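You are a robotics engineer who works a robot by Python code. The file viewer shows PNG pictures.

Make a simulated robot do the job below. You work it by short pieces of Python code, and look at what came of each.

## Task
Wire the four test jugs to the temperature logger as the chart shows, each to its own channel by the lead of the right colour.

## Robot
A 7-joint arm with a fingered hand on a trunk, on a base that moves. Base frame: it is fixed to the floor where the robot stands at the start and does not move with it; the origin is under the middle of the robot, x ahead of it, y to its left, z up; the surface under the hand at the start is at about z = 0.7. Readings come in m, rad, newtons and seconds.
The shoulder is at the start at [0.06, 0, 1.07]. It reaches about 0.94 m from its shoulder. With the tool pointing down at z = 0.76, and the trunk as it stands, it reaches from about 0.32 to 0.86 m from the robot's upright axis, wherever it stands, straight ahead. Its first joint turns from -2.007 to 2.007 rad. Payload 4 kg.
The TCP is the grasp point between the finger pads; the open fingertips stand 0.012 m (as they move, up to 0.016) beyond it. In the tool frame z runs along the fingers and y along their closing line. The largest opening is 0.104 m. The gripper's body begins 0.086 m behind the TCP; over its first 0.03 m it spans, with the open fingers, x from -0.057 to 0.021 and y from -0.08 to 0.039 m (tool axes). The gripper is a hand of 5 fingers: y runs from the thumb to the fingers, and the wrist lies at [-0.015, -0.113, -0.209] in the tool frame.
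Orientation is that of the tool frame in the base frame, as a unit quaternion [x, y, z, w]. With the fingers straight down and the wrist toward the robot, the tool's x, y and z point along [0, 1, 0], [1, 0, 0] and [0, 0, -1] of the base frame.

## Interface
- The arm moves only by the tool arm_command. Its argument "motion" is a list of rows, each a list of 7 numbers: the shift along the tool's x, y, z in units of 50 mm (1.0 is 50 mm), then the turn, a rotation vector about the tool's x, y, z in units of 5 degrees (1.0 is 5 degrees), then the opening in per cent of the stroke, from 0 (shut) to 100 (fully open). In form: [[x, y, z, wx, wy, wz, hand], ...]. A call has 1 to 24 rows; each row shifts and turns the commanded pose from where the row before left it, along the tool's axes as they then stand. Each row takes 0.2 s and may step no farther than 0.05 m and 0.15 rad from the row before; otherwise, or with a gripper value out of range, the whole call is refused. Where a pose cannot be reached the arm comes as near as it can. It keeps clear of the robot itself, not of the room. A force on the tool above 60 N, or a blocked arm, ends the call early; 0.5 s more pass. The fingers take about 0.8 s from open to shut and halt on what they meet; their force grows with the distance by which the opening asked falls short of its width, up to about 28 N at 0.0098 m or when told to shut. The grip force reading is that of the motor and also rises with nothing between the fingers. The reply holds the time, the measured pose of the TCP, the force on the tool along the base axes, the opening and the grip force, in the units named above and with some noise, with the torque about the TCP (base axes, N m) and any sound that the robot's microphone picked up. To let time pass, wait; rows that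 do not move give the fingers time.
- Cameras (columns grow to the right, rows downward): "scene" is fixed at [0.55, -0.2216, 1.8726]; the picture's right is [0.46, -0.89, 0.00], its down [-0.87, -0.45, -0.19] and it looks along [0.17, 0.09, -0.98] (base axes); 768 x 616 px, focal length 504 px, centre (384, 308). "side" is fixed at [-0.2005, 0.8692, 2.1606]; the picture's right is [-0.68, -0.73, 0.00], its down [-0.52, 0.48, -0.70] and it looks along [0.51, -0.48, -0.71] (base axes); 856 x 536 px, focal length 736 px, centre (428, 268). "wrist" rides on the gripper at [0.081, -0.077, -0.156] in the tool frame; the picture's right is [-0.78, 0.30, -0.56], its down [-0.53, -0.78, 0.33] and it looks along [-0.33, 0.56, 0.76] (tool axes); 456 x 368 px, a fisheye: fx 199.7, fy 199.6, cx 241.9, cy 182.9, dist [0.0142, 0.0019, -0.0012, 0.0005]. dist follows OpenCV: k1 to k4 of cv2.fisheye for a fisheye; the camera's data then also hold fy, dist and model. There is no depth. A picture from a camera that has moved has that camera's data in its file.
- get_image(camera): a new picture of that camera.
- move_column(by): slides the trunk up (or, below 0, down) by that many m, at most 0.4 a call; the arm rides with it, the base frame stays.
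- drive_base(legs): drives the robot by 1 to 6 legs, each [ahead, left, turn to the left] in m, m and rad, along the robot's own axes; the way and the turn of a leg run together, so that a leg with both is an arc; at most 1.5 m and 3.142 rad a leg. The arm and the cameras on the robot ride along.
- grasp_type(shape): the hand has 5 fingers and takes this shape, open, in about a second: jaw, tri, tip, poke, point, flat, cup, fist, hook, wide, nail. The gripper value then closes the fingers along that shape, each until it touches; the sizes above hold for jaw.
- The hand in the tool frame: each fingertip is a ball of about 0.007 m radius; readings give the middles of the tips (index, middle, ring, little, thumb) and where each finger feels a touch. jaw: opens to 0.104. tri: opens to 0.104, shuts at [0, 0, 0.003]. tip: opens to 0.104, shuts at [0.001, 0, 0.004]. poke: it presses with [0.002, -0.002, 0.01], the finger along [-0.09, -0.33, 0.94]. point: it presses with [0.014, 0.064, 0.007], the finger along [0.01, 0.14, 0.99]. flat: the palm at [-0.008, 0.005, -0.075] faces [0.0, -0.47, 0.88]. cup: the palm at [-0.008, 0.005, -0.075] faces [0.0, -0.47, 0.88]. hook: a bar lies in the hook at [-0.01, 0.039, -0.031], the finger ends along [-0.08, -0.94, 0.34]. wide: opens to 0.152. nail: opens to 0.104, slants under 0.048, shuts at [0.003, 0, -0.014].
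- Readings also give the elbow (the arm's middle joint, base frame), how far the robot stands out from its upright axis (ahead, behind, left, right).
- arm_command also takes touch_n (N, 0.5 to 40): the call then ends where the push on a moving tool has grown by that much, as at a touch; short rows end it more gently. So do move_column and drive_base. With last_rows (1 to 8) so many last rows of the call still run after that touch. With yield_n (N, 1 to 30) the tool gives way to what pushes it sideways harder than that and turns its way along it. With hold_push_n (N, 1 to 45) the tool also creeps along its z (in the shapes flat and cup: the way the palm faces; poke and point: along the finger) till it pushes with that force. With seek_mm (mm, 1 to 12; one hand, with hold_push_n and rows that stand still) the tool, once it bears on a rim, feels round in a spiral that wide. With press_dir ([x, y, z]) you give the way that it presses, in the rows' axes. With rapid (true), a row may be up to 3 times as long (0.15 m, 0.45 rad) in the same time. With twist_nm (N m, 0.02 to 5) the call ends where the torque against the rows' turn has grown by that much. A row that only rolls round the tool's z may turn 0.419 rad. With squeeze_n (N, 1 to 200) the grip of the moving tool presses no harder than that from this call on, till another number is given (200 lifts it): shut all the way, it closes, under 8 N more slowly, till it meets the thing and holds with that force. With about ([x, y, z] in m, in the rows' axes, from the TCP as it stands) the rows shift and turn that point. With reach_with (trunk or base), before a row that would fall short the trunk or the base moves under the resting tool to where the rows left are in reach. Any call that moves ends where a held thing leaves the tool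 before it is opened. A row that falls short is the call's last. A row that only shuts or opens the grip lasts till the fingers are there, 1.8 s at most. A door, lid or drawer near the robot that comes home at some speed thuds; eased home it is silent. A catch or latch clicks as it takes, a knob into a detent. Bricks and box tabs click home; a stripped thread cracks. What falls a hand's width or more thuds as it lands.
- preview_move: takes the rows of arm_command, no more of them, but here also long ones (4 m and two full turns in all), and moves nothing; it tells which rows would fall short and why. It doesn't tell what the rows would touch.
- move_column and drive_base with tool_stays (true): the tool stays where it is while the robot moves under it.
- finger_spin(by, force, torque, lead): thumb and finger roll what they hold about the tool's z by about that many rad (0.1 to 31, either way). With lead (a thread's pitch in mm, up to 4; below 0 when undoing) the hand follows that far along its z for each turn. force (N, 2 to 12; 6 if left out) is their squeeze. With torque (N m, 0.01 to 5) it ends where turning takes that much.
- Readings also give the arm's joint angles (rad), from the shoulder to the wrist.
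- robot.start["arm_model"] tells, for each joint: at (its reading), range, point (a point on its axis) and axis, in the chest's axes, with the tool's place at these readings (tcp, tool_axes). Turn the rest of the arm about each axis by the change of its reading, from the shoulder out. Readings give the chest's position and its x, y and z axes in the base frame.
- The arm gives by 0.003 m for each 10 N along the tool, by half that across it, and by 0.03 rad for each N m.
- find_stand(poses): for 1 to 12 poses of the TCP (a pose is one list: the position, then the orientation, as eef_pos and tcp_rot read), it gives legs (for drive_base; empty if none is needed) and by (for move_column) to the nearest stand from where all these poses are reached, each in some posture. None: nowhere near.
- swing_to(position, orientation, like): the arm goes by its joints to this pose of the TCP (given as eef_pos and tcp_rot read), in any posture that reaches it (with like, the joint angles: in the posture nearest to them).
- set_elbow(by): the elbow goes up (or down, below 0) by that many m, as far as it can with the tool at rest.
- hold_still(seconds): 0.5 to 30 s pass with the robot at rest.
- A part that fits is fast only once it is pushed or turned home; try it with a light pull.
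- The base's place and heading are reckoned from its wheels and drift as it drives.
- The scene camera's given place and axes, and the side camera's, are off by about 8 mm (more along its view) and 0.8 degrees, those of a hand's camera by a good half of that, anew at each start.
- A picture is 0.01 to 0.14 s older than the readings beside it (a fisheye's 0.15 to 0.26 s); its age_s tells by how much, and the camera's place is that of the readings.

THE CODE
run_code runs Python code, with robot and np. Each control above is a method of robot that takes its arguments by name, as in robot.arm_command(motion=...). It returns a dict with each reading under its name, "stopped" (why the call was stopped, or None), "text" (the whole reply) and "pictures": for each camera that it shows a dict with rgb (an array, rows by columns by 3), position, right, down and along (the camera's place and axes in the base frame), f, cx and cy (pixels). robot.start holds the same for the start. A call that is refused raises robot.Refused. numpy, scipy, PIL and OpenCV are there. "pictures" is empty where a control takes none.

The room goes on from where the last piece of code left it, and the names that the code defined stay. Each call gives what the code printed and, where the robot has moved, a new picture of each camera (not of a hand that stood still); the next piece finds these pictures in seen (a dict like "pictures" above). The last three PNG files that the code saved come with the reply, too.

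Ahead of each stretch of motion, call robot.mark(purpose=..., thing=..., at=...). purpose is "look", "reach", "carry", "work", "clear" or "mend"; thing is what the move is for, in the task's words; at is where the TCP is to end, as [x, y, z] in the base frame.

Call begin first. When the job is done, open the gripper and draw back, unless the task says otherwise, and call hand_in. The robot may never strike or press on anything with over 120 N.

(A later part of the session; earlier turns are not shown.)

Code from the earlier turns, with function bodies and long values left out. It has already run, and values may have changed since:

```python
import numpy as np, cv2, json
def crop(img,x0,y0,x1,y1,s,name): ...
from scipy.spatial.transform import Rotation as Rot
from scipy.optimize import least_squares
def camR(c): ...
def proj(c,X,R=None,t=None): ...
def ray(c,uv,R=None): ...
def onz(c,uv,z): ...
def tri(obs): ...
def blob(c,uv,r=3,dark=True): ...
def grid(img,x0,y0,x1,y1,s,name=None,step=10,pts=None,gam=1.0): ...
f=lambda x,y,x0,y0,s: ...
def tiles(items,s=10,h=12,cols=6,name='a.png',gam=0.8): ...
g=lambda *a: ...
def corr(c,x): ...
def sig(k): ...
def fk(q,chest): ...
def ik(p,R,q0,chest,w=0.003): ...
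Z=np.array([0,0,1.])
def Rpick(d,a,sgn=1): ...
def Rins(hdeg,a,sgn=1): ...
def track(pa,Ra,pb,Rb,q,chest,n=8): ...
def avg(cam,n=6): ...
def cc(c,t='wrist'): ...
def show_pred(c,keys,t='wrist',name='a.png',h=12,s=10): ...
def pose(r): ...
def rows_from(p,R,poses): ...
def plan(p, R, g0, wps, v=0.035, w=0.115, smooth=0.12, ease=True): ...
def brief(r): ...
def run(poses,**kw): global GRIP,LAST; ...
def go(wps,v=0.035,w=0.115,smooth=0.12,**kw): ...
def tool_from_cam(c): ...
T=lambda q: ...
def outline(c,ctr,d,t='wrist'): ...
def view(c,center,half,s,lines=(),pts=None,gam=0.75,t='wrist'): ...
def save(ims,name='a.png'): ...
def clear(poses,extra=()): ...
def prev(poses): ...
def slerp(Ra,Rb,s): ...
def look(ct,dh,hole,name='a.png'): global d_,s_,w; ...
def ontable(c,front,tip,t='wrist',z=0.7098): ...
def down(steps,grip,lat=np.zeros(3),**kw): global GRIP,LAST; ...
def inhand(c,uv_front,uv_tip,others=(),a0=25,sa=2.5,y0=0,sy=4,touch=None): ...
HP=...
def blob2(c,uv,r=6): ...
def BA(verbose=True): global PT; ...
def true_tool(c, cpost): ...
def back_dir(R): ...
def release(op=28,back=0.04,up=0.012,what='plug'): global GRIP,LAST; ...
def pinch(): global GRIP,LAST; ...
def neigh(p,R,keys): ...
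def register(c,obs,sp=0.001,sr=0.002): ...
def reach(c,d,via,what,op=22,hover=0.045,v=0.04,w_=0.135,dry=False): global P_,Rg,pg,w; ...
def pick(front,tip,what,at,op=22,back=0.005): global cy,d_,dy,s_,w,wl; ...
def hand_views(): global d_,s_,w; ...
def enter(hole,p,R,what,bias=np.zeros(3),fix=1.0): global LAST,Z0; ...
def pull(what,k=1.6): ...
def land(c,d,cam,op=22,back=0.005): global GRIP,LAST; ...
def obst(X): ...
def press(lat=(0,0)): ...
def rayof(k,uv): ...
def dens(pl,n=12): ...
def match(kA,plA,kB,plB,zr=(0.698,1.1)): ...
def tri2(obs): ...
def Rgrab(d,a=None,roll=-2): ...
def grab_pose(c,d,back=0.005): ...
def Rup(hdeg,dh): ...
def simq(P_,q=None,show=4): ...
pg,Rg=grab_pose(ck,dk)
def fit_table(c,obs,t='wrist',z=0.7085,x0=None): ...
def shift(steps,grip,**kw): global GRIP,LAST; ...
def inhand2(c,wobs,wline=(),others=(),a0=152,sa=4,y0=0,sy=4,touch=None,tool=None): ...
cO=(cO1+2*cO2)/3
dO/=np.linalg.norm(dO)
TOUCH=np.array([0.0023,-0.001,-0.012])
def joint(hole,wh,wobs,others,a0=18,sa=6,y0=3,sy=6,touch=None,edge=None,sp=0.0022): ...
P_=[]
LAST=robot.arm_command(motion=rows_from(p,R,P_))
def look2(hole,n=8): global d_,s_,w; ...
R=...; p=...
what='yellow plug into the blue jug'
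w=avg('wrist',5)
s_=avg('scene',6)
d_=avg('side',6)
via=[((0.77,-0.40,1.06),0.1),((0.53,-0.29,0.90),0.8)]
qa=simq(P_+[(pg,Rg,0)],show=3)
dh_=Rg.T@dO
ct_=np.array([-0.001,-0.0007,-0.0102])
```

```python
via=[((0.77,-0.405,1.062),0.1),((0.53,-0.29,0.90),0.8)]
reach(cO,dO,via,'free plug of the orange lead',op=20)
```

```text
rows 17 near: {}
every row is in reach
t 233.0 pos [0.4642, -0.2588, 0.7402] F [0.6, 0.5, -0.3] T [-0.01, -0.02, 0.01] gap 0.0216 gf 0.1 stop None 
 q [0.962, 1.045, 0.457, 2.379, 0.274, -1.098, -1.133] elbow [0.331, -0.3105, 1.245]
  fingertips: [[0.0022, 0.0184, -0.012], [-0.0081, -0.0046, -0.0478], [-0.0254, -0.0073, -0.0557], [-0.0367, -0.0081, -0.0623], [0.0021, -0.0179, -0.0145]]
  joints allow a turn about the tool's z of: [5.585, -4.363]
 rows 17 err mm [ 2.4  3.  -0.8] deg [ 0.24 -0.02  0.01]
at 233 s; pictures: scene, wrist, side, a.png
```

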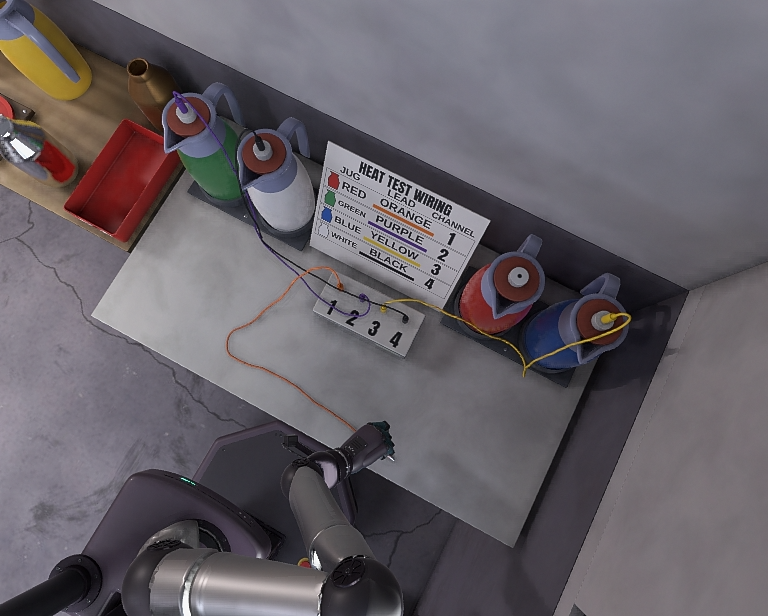

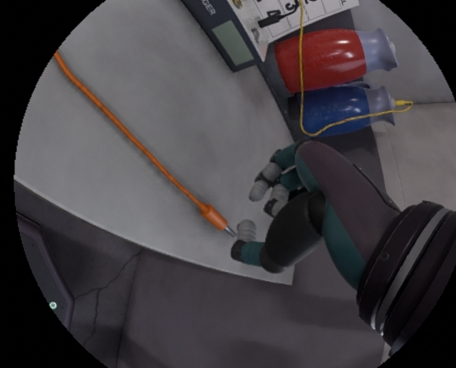

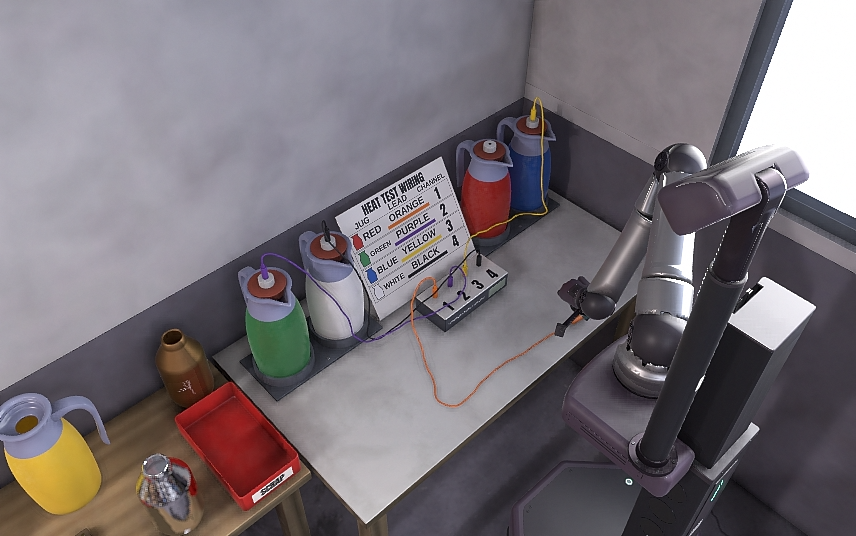

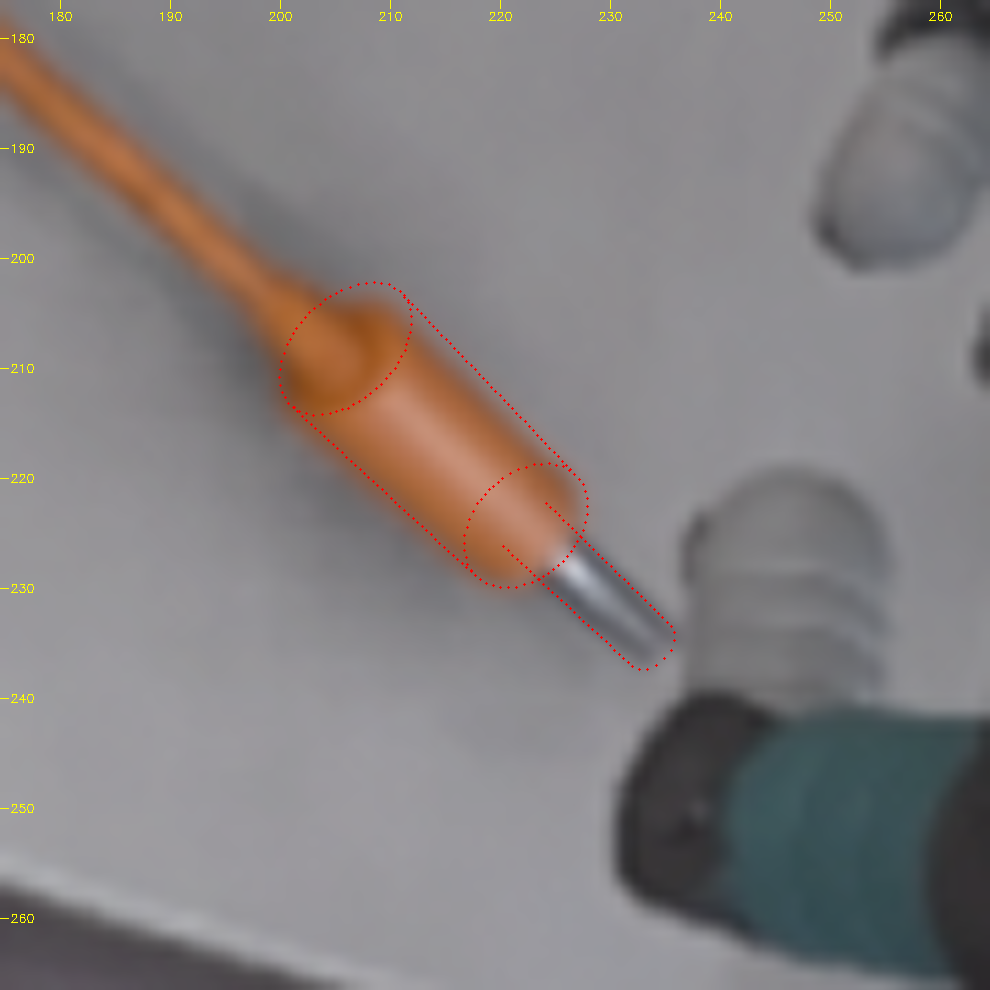

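```python
cy,dy=fit_table(w,{-0.016:(205.8,209.2),0.016:(221.8,224.9),0.046:(234.8,236.6)})
SIDE=-0.001
land(cy,dy,w,op=20)
wl=avg('wrist',3)
if abs(LAST['eef_pos'][2]-0.696)>0.0035:
    print('NOT at the table'); save([view(wl,cy+dy*.012,60,8,outline(wl,cy,dy))])
else:
    pinch()
    ct=np.array([-0.0015,-0.001,-0.010]); dh=np.array([-np.cos(np.radians(27)),0,np.sin(np.radians(27))])
    Ri=Rup(30,dh); at=PT['jr']+[0,0,0.03]-Ri@(ct+dh*.046)
    robot.mark(purpose="carry",thing='orange plug to the red jug',at=[float(x) for x in at])
    down([-0.004,-0.008,-0.008],0)
    if not LAST['stopped']: down([-0.008,-0.008,-0.008],0,squeeze_n=16)
    w=avg('wrist',4); d_=avg('side',4); s_=avg('scene',4); p,R=tool_from_cam(w); c=p+R@ct; d=R@dh
    save([view(wl,cy+dy*.012,42,8,outline(wl,cy,dy)),view(w,c+d*.015,42,8,outline(w,c,d))])
    save([view(d_,c+d*.015,20,16,outline(d_,c,d,'side'),t='side'),view(s_,c+d*.015,20,16,outline(s_,c,d,'scene'),t='scene')],'b.png')
```

```text
[ 0.4599 -0.2576  0.7085] [-0.14 -0.99  0.  ] [-0.3 -0.1  0.3 -0.   0.1  0.1]
shift mm [ -3.8  -1.4 -45.2]
t 234.2 pos [0.4605, -0.2622, 0.7028] F [-0.2, -1.3, -0.2] T [0.01, 0.02, 0.0] gap 0.0216 gf 0.1 stop None 
 q [0.958, 1.192, 0.405, 2.313, 0.185, -1.164, -1.124] elbow [0.3448, -0.3258, 1.196]
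  fingertips: [[0.0022, 0.0184, -0.012], [-0.0081, -0.0046, -0.0478], [-0.0254, -0.0073, -0.0557], [-0.0367, -0.0081, -0.0623], [0.0021, -0.0179, -0.0145]]
  joints allow a turn about the tool's z of: [5.236, -4.538]
t 235.7 pos [0.4604, -0.2613, 0.6973] F [-1.0, 0.9, 0.7] T [0.01, 0.0, -0.03] gap 0.021 gf 0.1 stop stopped in row 5: the force on the tool changed by as much as was asked; the commanded pose now lies on the row's line, as far along as the tool got 
 q [0.951, 1.21, 0.398, 2.302, 0.18, -1.169, -1.121] elbow [0.35, -0.3268, 1.1942]
  fingertips: [[0.0022, 0.0184, -0.012], [-0.0081, -0.0046, -0.0478], [-0.0254, -0.0073, -0.0557], [-0.0367, -0.0081, -0.0623], [0.0032, -0.0175, -0.0155]]
  joints allow a turn about the tool's z of: [5.061, -4.538]
  stopped in row 5: the force on the tool changed by as much as was asked; the commanded pose now lies on the row's line, as far along as the tool got
t 237.7 pos [0.4604, -0.2615, 0.6968] F [1.8, -1.1, 5.0] T [0.07, -0.02, -0.03] gap 0.0099 gf 6.0 stop None 
 q [0.951, 1.211, 0.394, 2.3, 0.176, -1.171, -1.117] elbow [0.35, -0.3268, 1.1942]
  mean force: [0.89, -0.07, 2.87]
  fingertips: [[0.0033, 0.0111, -0.0133], [-0.0076, -0.0027, -0.055], [-0.0251, -0.006, -0.0641], [-0.0373, -0.0064, -0.0685], [0.0036, -0.0126, -0.0156]]
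  touch: [[0.0041, 0.0062, -0.0098], -, -, -, [0.0039, -0.0083, -0.0141]]
  joints allow a turn about the tool's z of: [5.061, -4.538]
t 239.0 pos [0.4595, -0.2614, 0.7137] F [0.6, 0.0, -0.8] T [0.01, 0.01, 0.02] gap 0.0097 gf 3.2 stop None 
 q [0.955, 1.141, 0.412, 2.339, 0.206, -1.143, -1.117] elbow [0.3436, -0.3187, 1.2136]
  fingertips: [[0.0032, 0.012, -0.0131], [-0.0079, -0.0035, -0.0541], [-0.025, -0.0058, -0.0622], [-0.0358, -0.006, -0.0672], [0.0031, -0.0136, -0.0146]]
  touch: [[0.0034, 0.0058, -0.0126], -, -, -, [0.0034, -0.0083, -0.0145]]
  joints allow a turn about the tool's z of: [5.411, -4.538]
t 240.2 pos [0.4621, -0.2622, 0.7404] F [0.1, 0.2, -0.6] T [0.01, -0.01, 0.03] gap 0.0089 gf 7.2 stop None 
 q [0.972, 1.052, 0.447, 2.377, 0.25, -1.096, -1.134] elbow [0.3286, -0.3152, 1.2417]
  fingertips: [[0.0046, 0.0109, -0.013], [-0.0075, -0.0019, -0.0579], [-0.0251, -0.0047, -0.0647], [-0.0368, -0.0061, -0.0702], [0.0031, -0.0136, -0.0146]]
  touch: [[0.002, 0.0061, -0.0103], -, -, -, [0.0037, -0.0076, -0.0143]]
  joints allow a turn about the tool's z of: [5.585, -4.538]
at 240 s; pictures: scene, wrist, side, a.png, b.png
```

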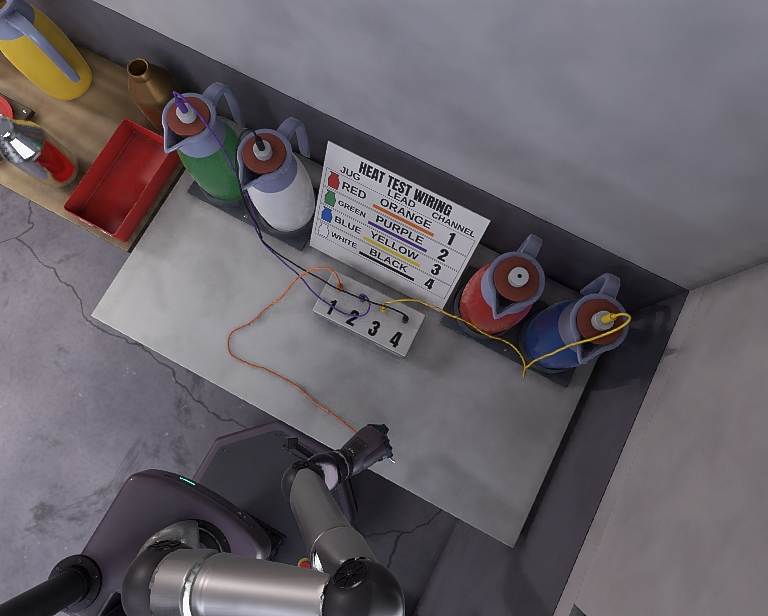

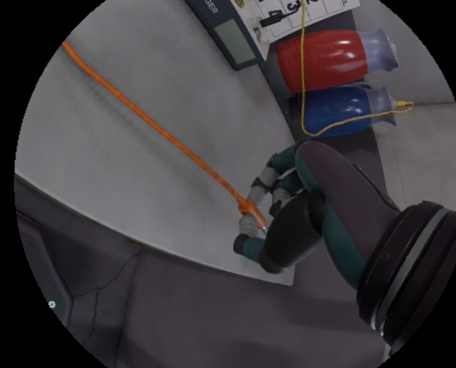

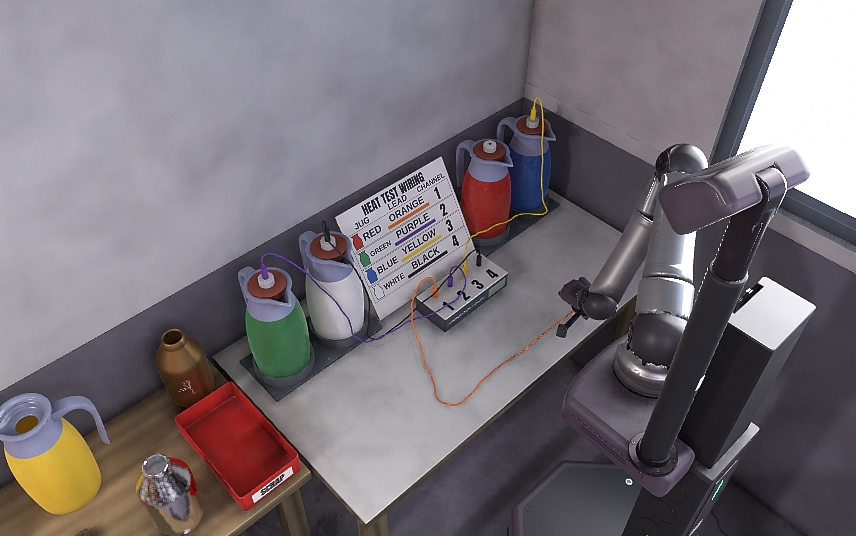

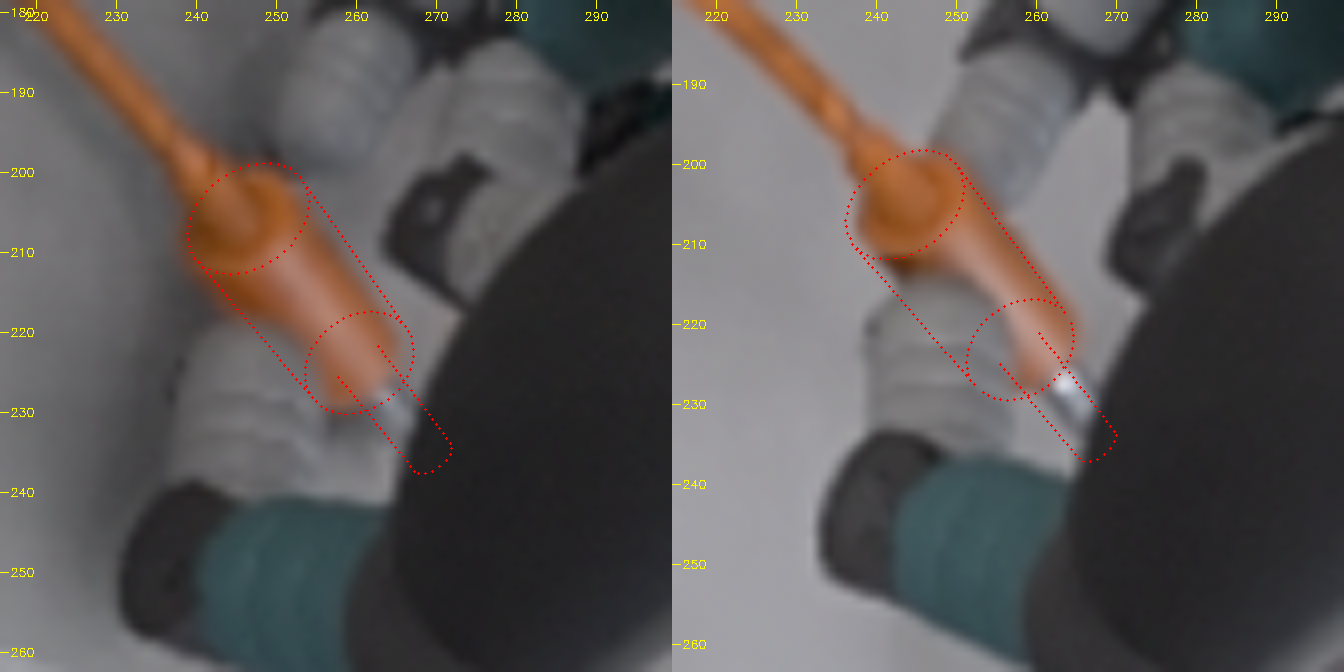

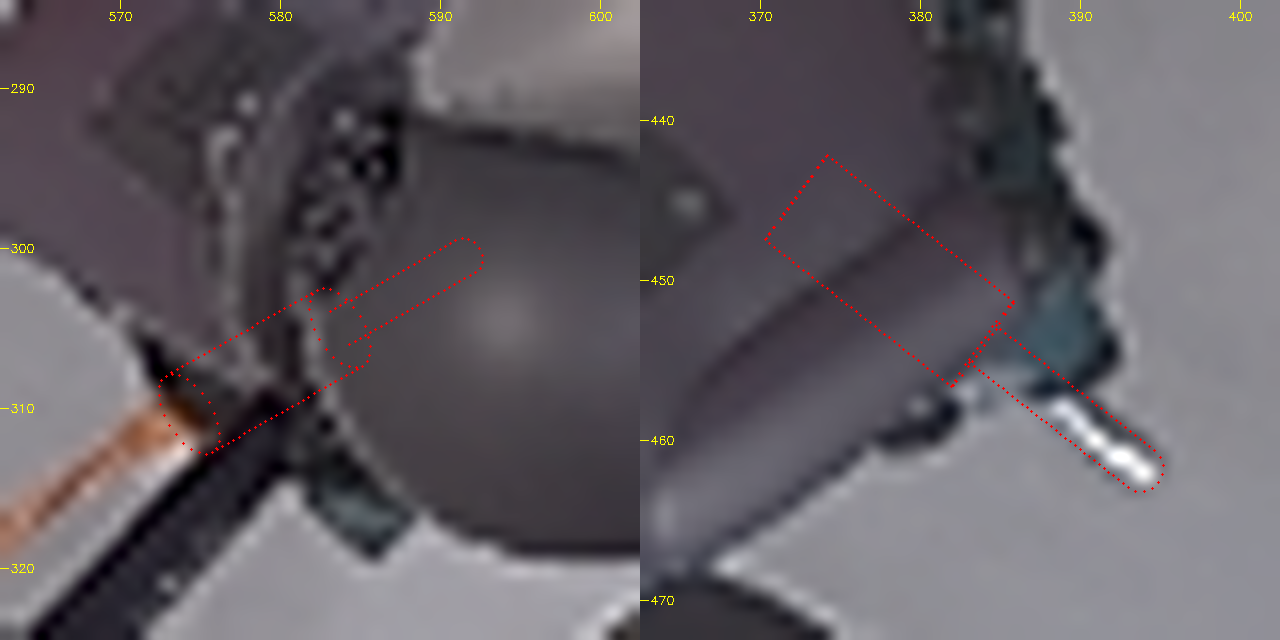

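```python
ct=np.array([-0.002,-0.0005,-0.0105])
p,R=pose(LAST)
H=20; Ri=Rup(H,dh); tipT=ct+dh*0.046; ph=PT['jr']+[0.001,-0.002,0.025]-Ri@tipT
P_=plan(p,R,0,[((0.51,-0.26,0.87),slerp(R,Ri,0.25),0),((0.70,-0.305,1.075),slerp(R,Ri,0.88),0),(ph+[-0.05,0.0,0.018],Ri,0),(ph,Ri,0)],v=0.032,w=0.12)
clear(P_,[('tip',tipT,.003)]); prev(P_); simq(P_)
print(ph)
st=robot.start['pictures']
s0=avg('scene',10); d0=avg('side',10)
uvs=blob2(s0,proj(cc(s0,'scene'),PT['jr'])[0],4); uvd=blob2(d0,proj(cc(d0,'side'),PT['jr'])[0],3)
bs=uvs-proj(cc(s0,'scene'),PT['jr'])[0]; bd=uvd-proj(cc(d0,'side'),PT['jr'])[0]; print(uvs,bs,uvd,bd)
save([view(s0,PT['jr'],18,22,pts=[PT['jr']],t='scene'),view(d0,PT['jr'],18,22,pts=[PT['jr']],t='side')],'a.png')
```

```text
rows 22 near: {('tip', 'jr'): (0.021, 21)}
every row is in reach
0 [ 1.    1.    0.48  2.39  0.27 -1.05 -1.11] e 0.0 elbow [ 0.32 -0.31  1.26] wr [ 0.36 -0.17  0.94]
4 [ 1.28  0.61  0.79  2.4   0.38 -0.61 -0.82] e 0.0 elbow [ 0.22 -0.25  1.36] wr [ 0.37 -0.2   1.05]
8 [ 1.49  0.56  1.04  2.22  0.48 -0.36 -0.55] e 0.0 elbow [ 0.17 -0.25  1.37] wr [ 0.41 -0.24  1.11]
12 [ 1.52  0.62  1.16  2.02  0.66 -0.3  -0.34] e 0.0 elbow [ 0.17 -0.27  1.35] wr [ 0.46 -0.26  1.16]
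16 [ 1.29  0.76  1.11  1.73  0.84 -0.36 -0.26] e 0.0 elbow [ 0.23 -0.29  1.32] wr [ 0.54 -0.28  1.18]
20 [ 0.98  0.96  0.98  1.34  0.98 -0.37 -0.37] e 0.0 elbow [ 0.32 -0.3   1.27] wr [ 0.65 -0.29  1.16]
21 [ 0.95  0.97  0.97  1.31  0.99 -0.37 -0.38] e 0.0 elbow [ 0.33 -0.3   1.27] wr [ 0.66 -0.29  1.16]
[ 0.87938202 -0.32657606  1.0757672 ]
[519.24540061 275.50568921] [ 0.03140449 -0.01350693] [489.46541942 143.34157701] [-0.0014871   0.03872349]
at 240 s; pictures: scene, wrist, side, a.png
```

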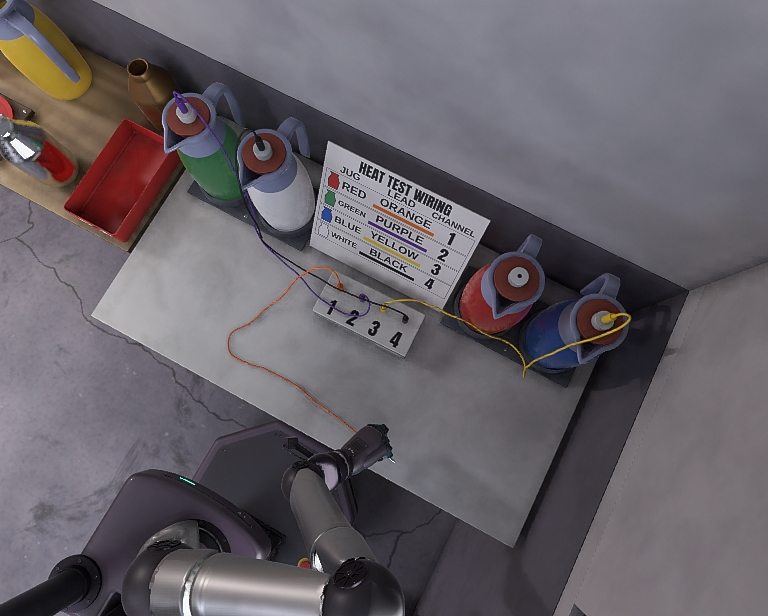

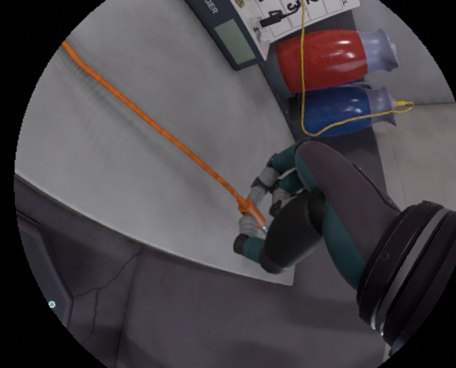

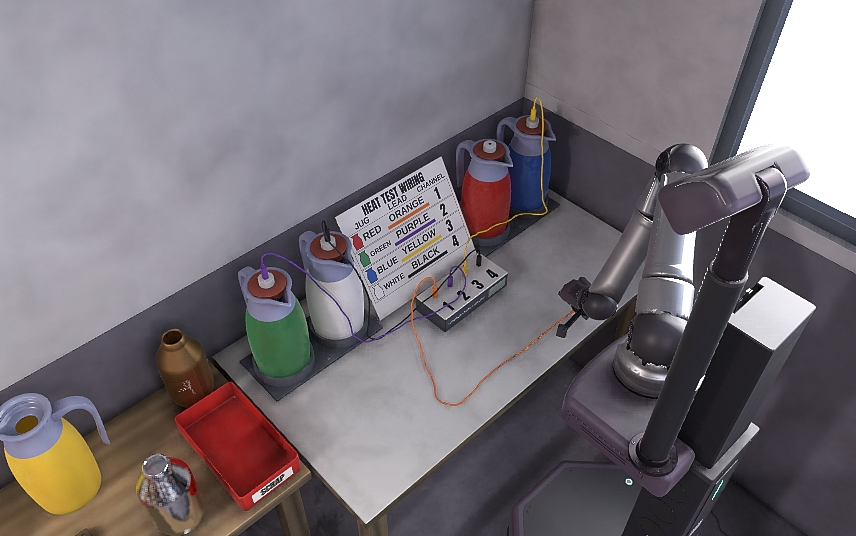

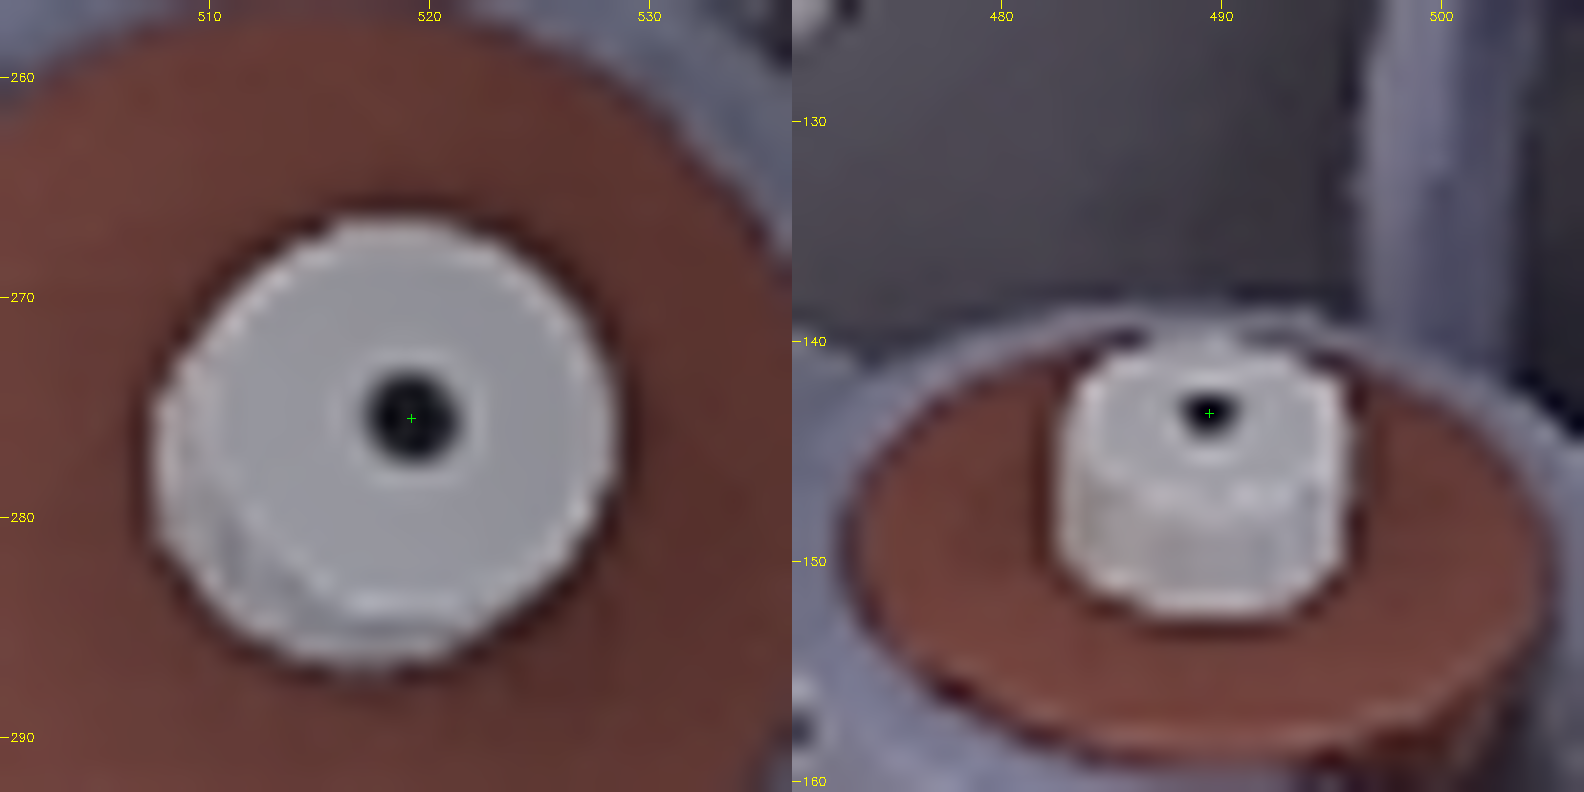

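```python
robot.mark(purpose="carry",thing='orange plug to the red jug',at=[float(x) for x in ph])
run(P_,squeeze_n=18)
off_reg=np.array([-0.0012,0.002,0.0005]); dR_reg=np.eye(3)
look2(PT['jr'],10)
```

```text
t 245.8 pos [0.8765, -0.3235, 1.0777] F [0.2, 0.2, -1.4] T [0.0, 0.01, 0.02] gap 0.0072 gf 8.4 stop None 
 q [0.946, 0.941, 0.929, 1.332, 0.956, -0.351, -0.309] elbow [0.3261, -0.293, 1.2747]
  fingertips: [[0.003, 0.0102, -0.0133], [-0.0083, -0.0024, -0.059], [-0.0244, -0.0043, -0.0662], [-0.0379, -0.0061, -0.0711], [0.0033, -0.0137, -0.015]]
  touch: [[0.0021, 0.005, -0.0123], -, -, -, [0.0027, -0.0081, -0.0136]]
  joints allow a turn about the tool's z of: [0.0, -1.396]
 rows 22 err mm [-2.9  3.1  1.9] deg [-0.15 -0.21  0.14]
tip-hole [-1.5  4.7 27.6] axis [ 0.004 -0.002 -1.   ]
at 247 s; pictures: scene, wrist, side, a.png, b.png
```

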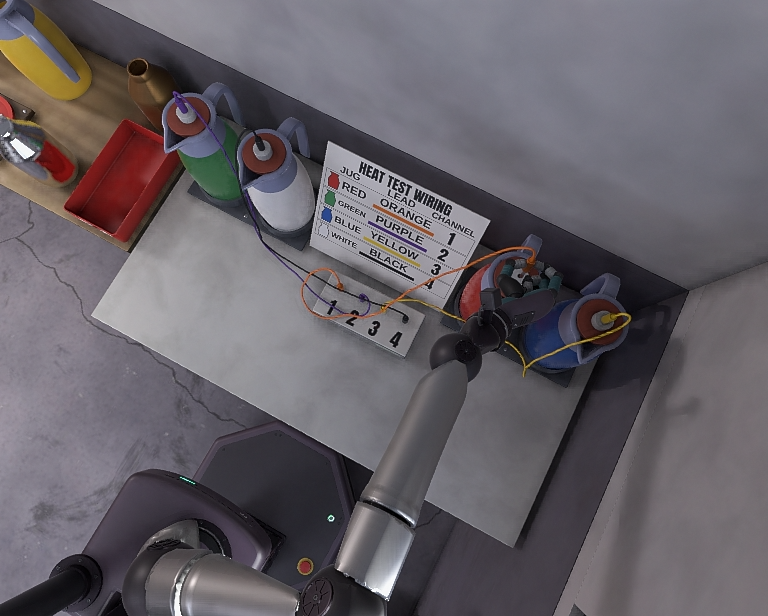

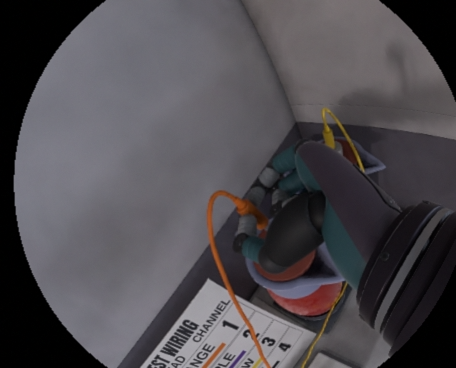

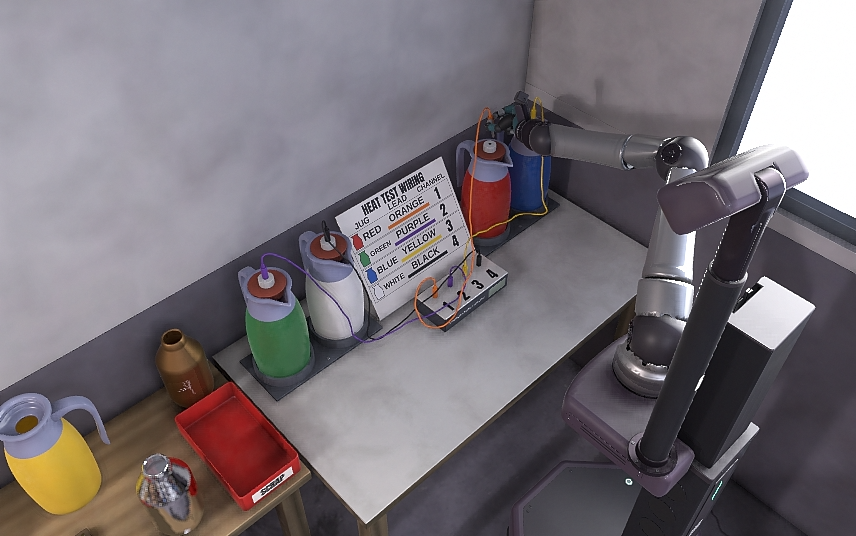

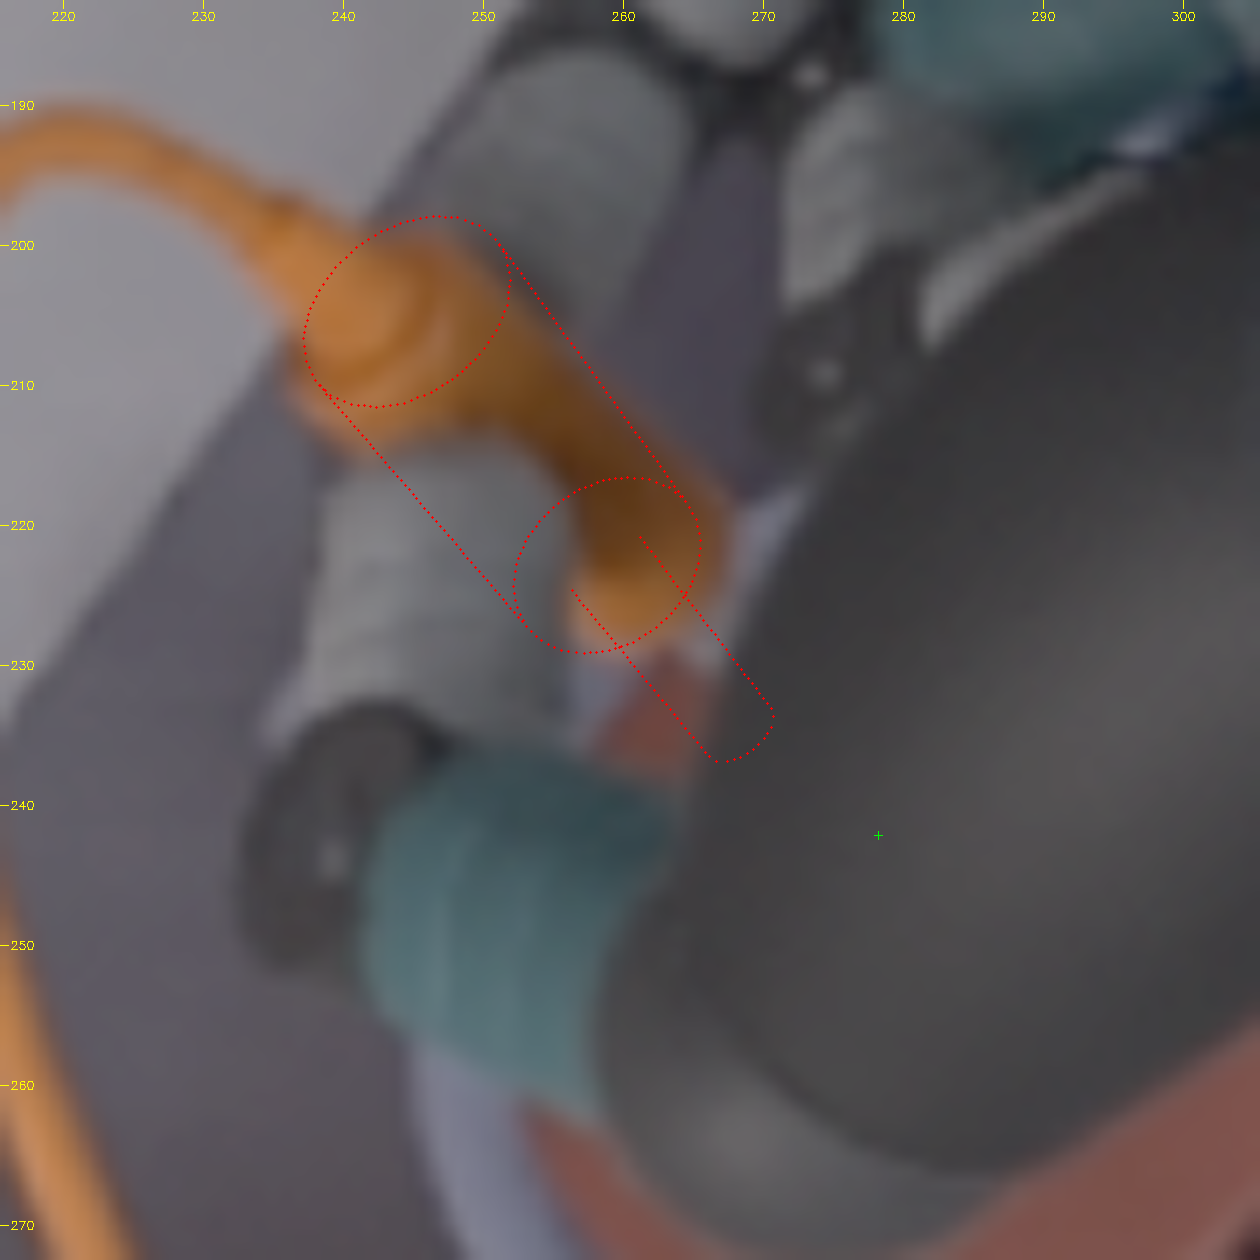

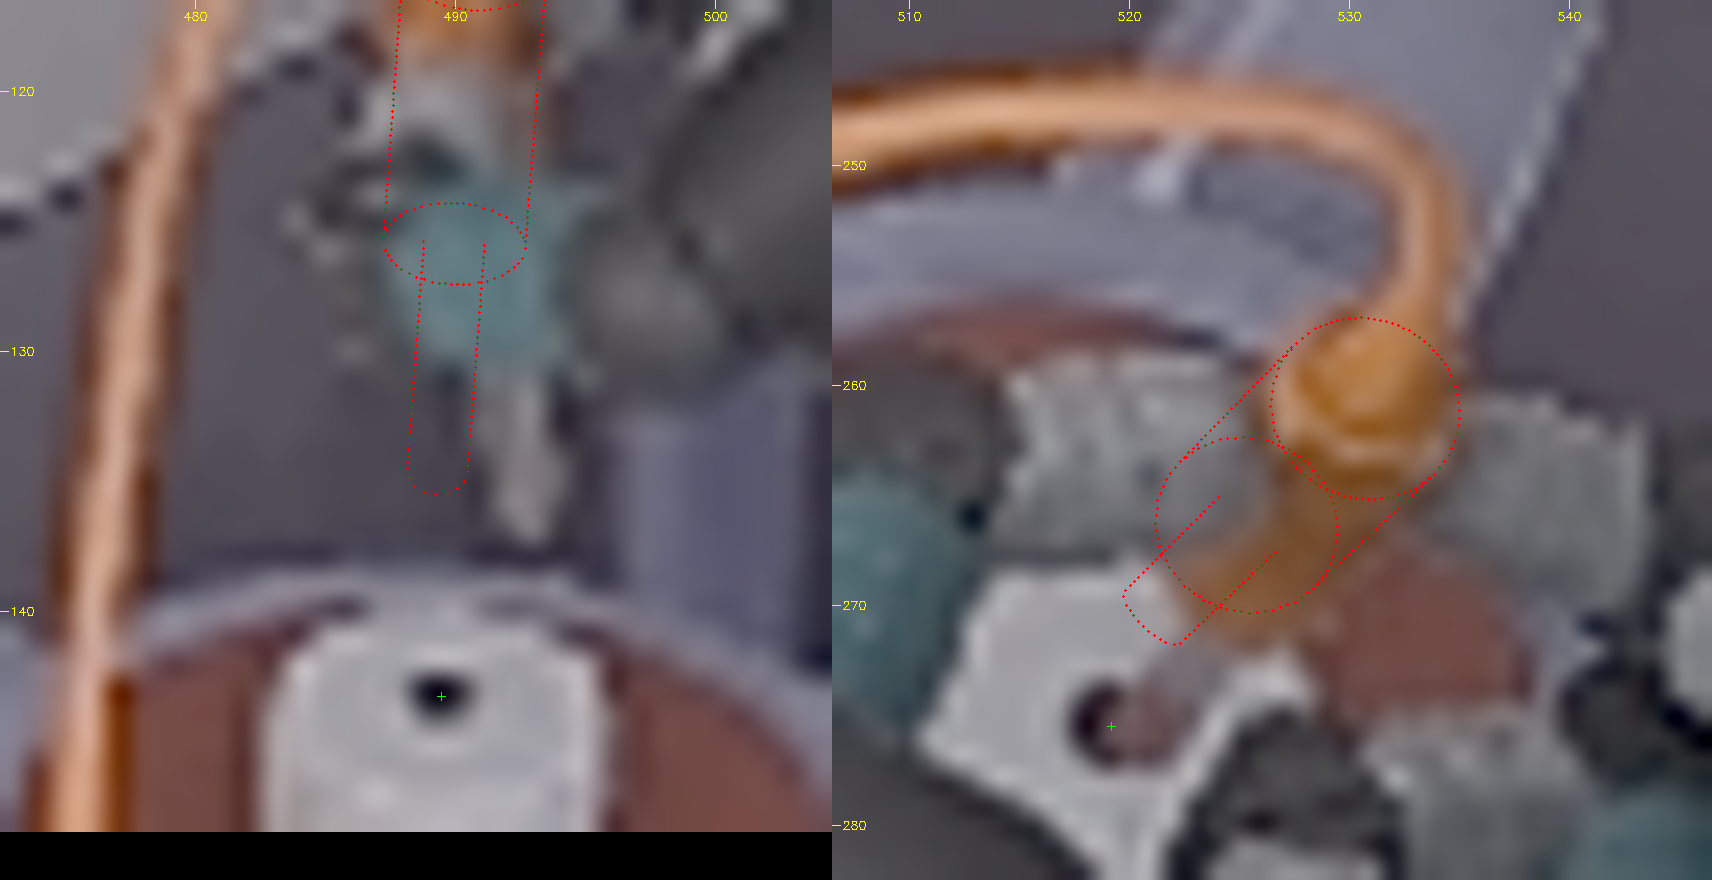

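```python
def joint(hole,wh,wobs,others,a0=18,sa=6,y0=3,sy=6,touch=None,edge=None,sp=0.0022,dp0=np.zeros(3),sw=0.35):
    T=TOUCH if touch is None else np.array(touch)
    pc,Rc=tool_from_cam(w); k=cc(w)
    def model(x):
        d=np.array([np.cos(x[3])*np.cos(x[4]),np.sin(x[4]),np.sin(x[3])*np.cos(x[4])])
        return x[:3],d,pc+x[5:8],Rot.from_rotvec(x[8:11]).as_matrix()@Rc
    def res(x):
        ct,d,p,R=model(x); r=[]
        r.append((proj(k,pc+np.array([ct+d*s for s in wobs])@Rc.T)-np.array(list(wobs.values()))).ravel()/sw)
        if wh is not None: r.append((proj(k,pc+Rc@(R.T@(hole-p)))[0]-wh)/0.3)
        o=T-ct; o=o-d*(o@d); r+=[o/0.0008,[(x[3]-np.radians(a0))/np.radians(sa),(x[4]-np.radians(y0))/np.radians(sy)],(x[5:8]-dp0)/np.array([sp,sp,0.0012]),x[8:11]/0.004]
        for t,cam,ob_,sg,bias in others:
            r.append((proj(cc(cam,t),p+np.array([ct+d*s for s in ob_])@R.T)+bias-np.array(list(ob_.values()))).ravel()/sg)
        return np.concatenate(r)
    s=least_squares(res,list(T)+[np.radians(a0),np.radians(y0)]+[0]*6,x_scale=[.001]*3+[.02]*2+[.001]*3+[.004]*3); ct,d,p,R=model(s.x)
    tf=lambda x:(lambda m:m[2]+m[3]@(m[0]+m[1]*.046))(model(x))
    J=np.array([(tf(s.x+e*1e-6)-tf(s.x))/1e-6 for e in np.eye(11)]).T; Cv=J@np.linalg.inv(s.jac.T@s.jac)@J.T
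    print('ctr',np.round(ct*1000,1),'a',round(np.degrees(s.x[3]),1),'ytilt',round(np.degrees(s.x[4]),1),'dp',np.round(s.x[5:8]*1000,1),'tip-hole',np.round((tf(s.x)-hole)*1000,1),'sd',np.round(np.sqrt(np.diag(Cv))*1000,1),'axis',np.round(R@d,3),'\nres',np.round(s.fun,1))
    return ct,d,p,R
ct,dh,p,R=joint(PT['jr'],None,{-0.016:(243.3,206.3),0.016:(261.3,223.0)},[('side',d_,{0.043:(492.8,136.3)},0.3,bd),('scene',s_,{-0.016:(530.7,260.7),0.016:(525.8,268.2),0.043:(520.5,275.6)},0.35,bs)],a0=160,sa=8,y0=3,sy=6,touch=[0.0026,-0.0015,-0.0128],dp0=off_reg,sw=0.5)
c=p+R@ct; d=R@dh; pc,Rc=tool_from_cam(w)
save([view(w,c+d*.01,24,18,outline(w,pc+Rc@ct,Rc@dh),gam=0.6)],'a.png')
save([view(d_,c+d*.02,18,24,outline(d_,c,d,'side'),[c+d*.043],t='side',gam=0.6),view(s_,c+d*.015,15,29,outline(s_,c,d,'scene'),[c+d*.043],t='scene',gam=0.55)],'b.png')
Ri=Rot.from_rotvec(np.cross(R@dh,-Z)).as_matrix()@R; tipT=ct+dh*.046
pe=PT['jr']-[0,0,0.033]-Ri@tipT
for nm,q,rad in HP+[('litP',[-0.046,0.025,-0.058],.008),('edge',[-0.058,0,-0.08],0),('ringP',[-0.028,0.035,-0.045],.008)]:
    X=pe+Ri@np.array(q); print(nm,'r',round(float(np.hypot(*(X-PT['jr'])[:2])),3),'z low',round(float(X[2]-rad),3))
```

```text
ctr [ -3.3  -0.8 -10.4] a 162.6 ytilt 0.3 dp [-1.5  0.9 -0.5] tip-hole [-9.5  0.8 26. ] sd [0.6 0.5 1. ] axis [-0.152 -0.065 -0.986] 
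res [-0.9 -0.7  1.4  1.2 -0.2 -0.8 -0.7  0.3 -0.4 -0.2 -0.5 -0.8  0.1  0.3
 -0.  -1.5 -1.5  0.1 -0.2 -1.6  2.   1.1 -0.5]
idx r 0.012 z low 1.019
thb r 0.013 z low 1.02
pip r 0.052 z low 1.031
thIP r 0.038 z low 1.027
mid r 0.028 z low 1.015
ring r 0.039 z low 1.0
lit r 0.049 z low 0.987
mcp r 0.066 z low 1.043
mcp4 r 0.086 z low 0.989
thb2 r 0.063 z low 1.025
palm r 0.112 z low 1.001
cam r 0.146 z low 1.124
wr r 0.223 z low 1.02
litP r 0.064 z low 0.986
edge r 0.083 z low 0.989
ringP r 0.054 z low 0.999
at 247 s; pictures: a.png, b.png
```

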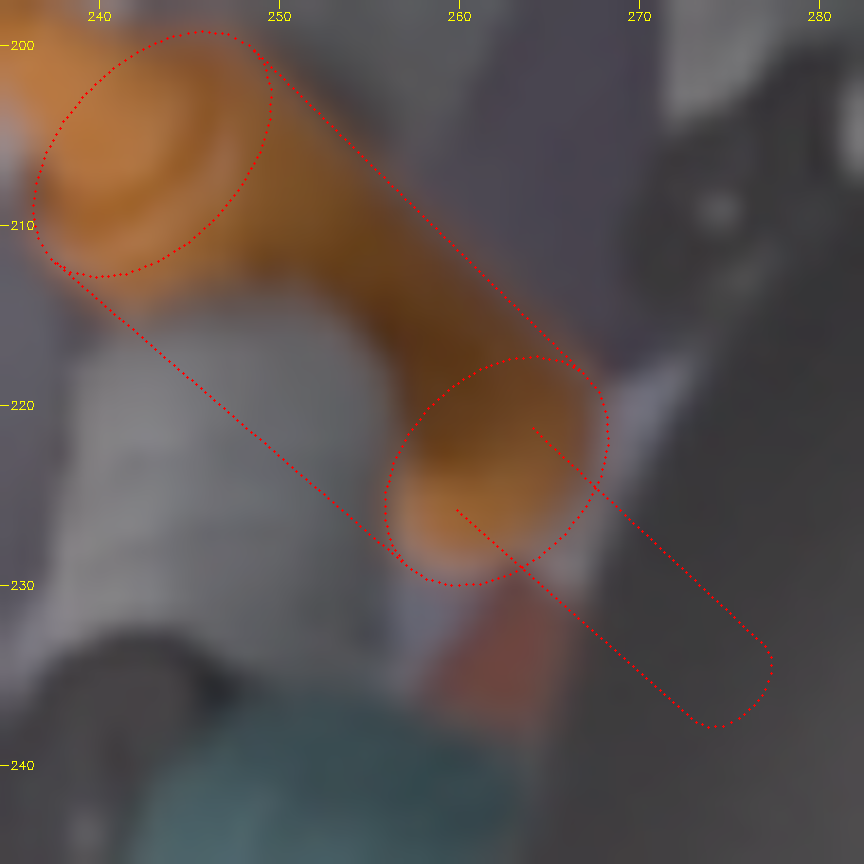

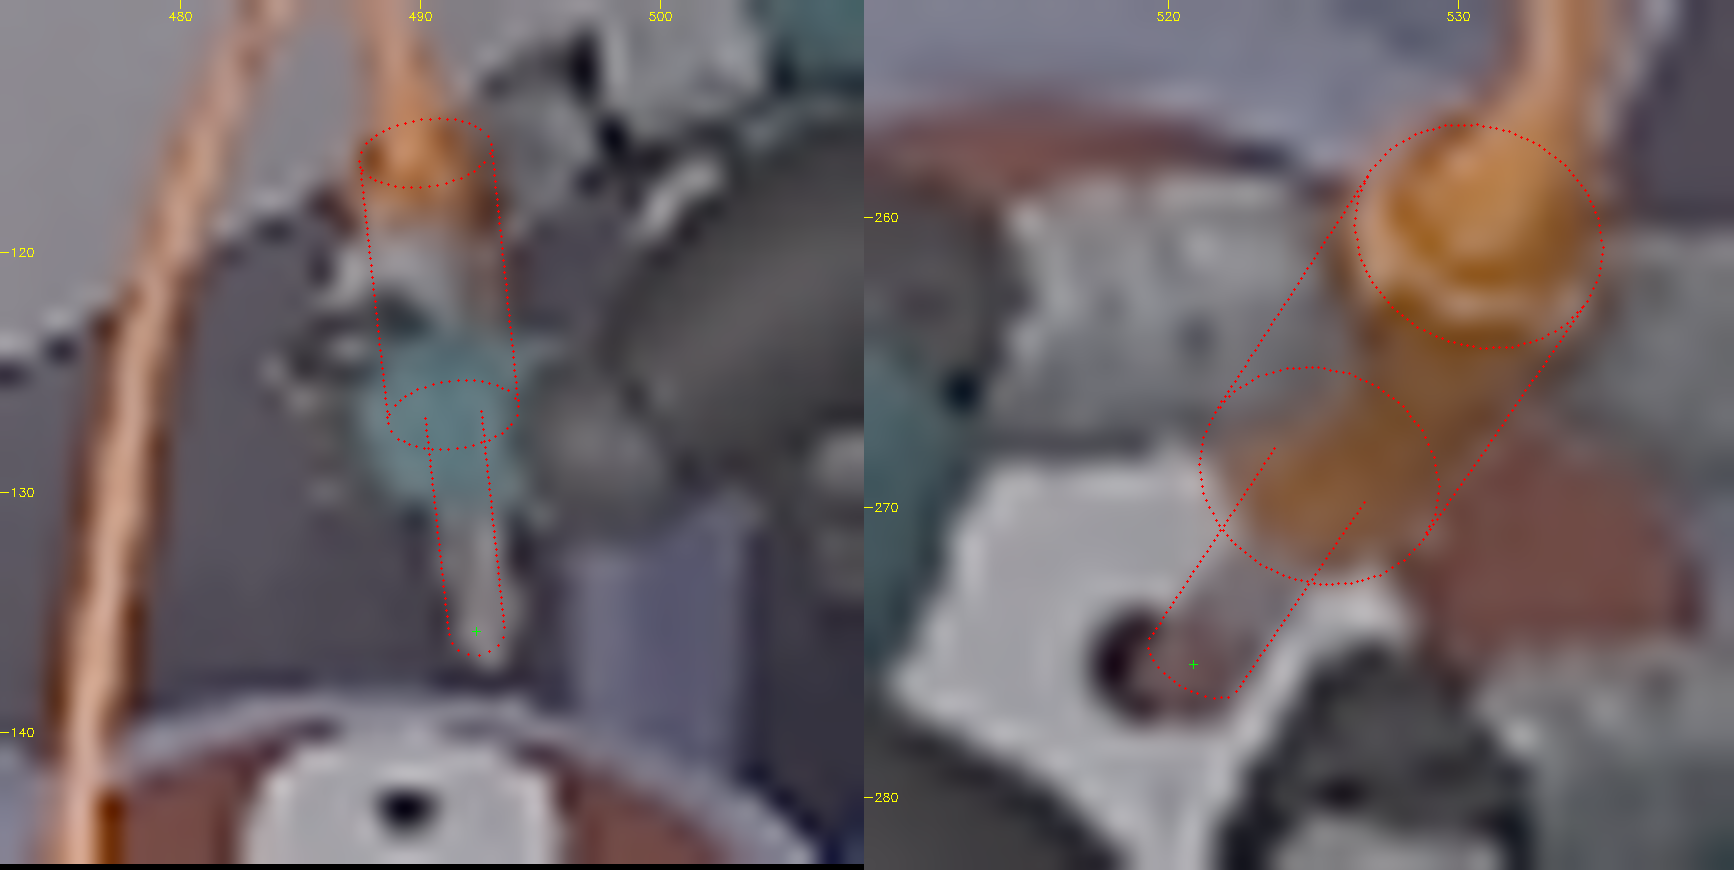

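```python
tip=p+R@tipT+np.array([-0.0008,-0.0003,0])
p=p+np.array([-0.0008,-0.0003,0])
Ri=Rot.from_rotvec(np.cross(R@dh,-Z)*0.45).as_matrix()@R; di=Ri@dh
tg=PT['jr']-di*0.008
P_=[]
for u,v in zip((0.2,0.5,0.8,0.95,1),(0.12,0.35,0.65,0.88,1)):
    Ru=slerp(R,Ri,u); t=tip+(tg-tip)*np.array([u,u,v]); P_.append((t-Ru@tipT,Ru,0))
print(di); print(robot.preview_move(motion=rows_from(p,R,P_+[(P_[-1][0]+[-0.004,-0.002,-0.041],Ri,0)]))['text'].split('\nfingertips')[0])
robot.mark(purpose="carry",thing='orange plug to the red jug',at=[float(x) for x in P_[-1][0]])
off_reg=p-tool_from_cam(w)[0]; dR_reg=R@tool_from_cam(w)[1].T
LAST=robot.arm_command(motion=rows_from(p,R,P_)); brief(LAST)
look2(PT['jr'],10)
```

```text
[-0.08395714 -0.03601023 -0.99581849]
every row is in reach
t 247.9 pos [0.8858, -0.3244, 1.0596] F [-0.9, 0.4, -0.2] T [-0.01, -0.03, 0.0] gap 0.0072 gf 8.1 stop None 
 q [0.993, 1.066, 1.047, 1.337, 0.688, -0.408, -0.155] elbow [0.328, -0.3177, 1.235]
  fingertips: [[0.003, 0.0102, -0.0133], [-0.0083, -0.0024, -0.059], [-0.0244, -0.0043, -0.0662], [-0.0379, -0.0061, -0.0711], [0.0033, -0.0137, -0.015]]
  touch: [[0.003, 0.0056, -0.0115], -, -, -, [0.0031, -0.0077, -0.0143]]
  joints allow a turn about the tool's z of: [0.175, -0.873]
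tip-hole [ 0.4 -0.4  6.8] axis [-0.082 -0.042 -0.996]
at 248 s; pictures: scene, wrist, side, a.png, b.png
```

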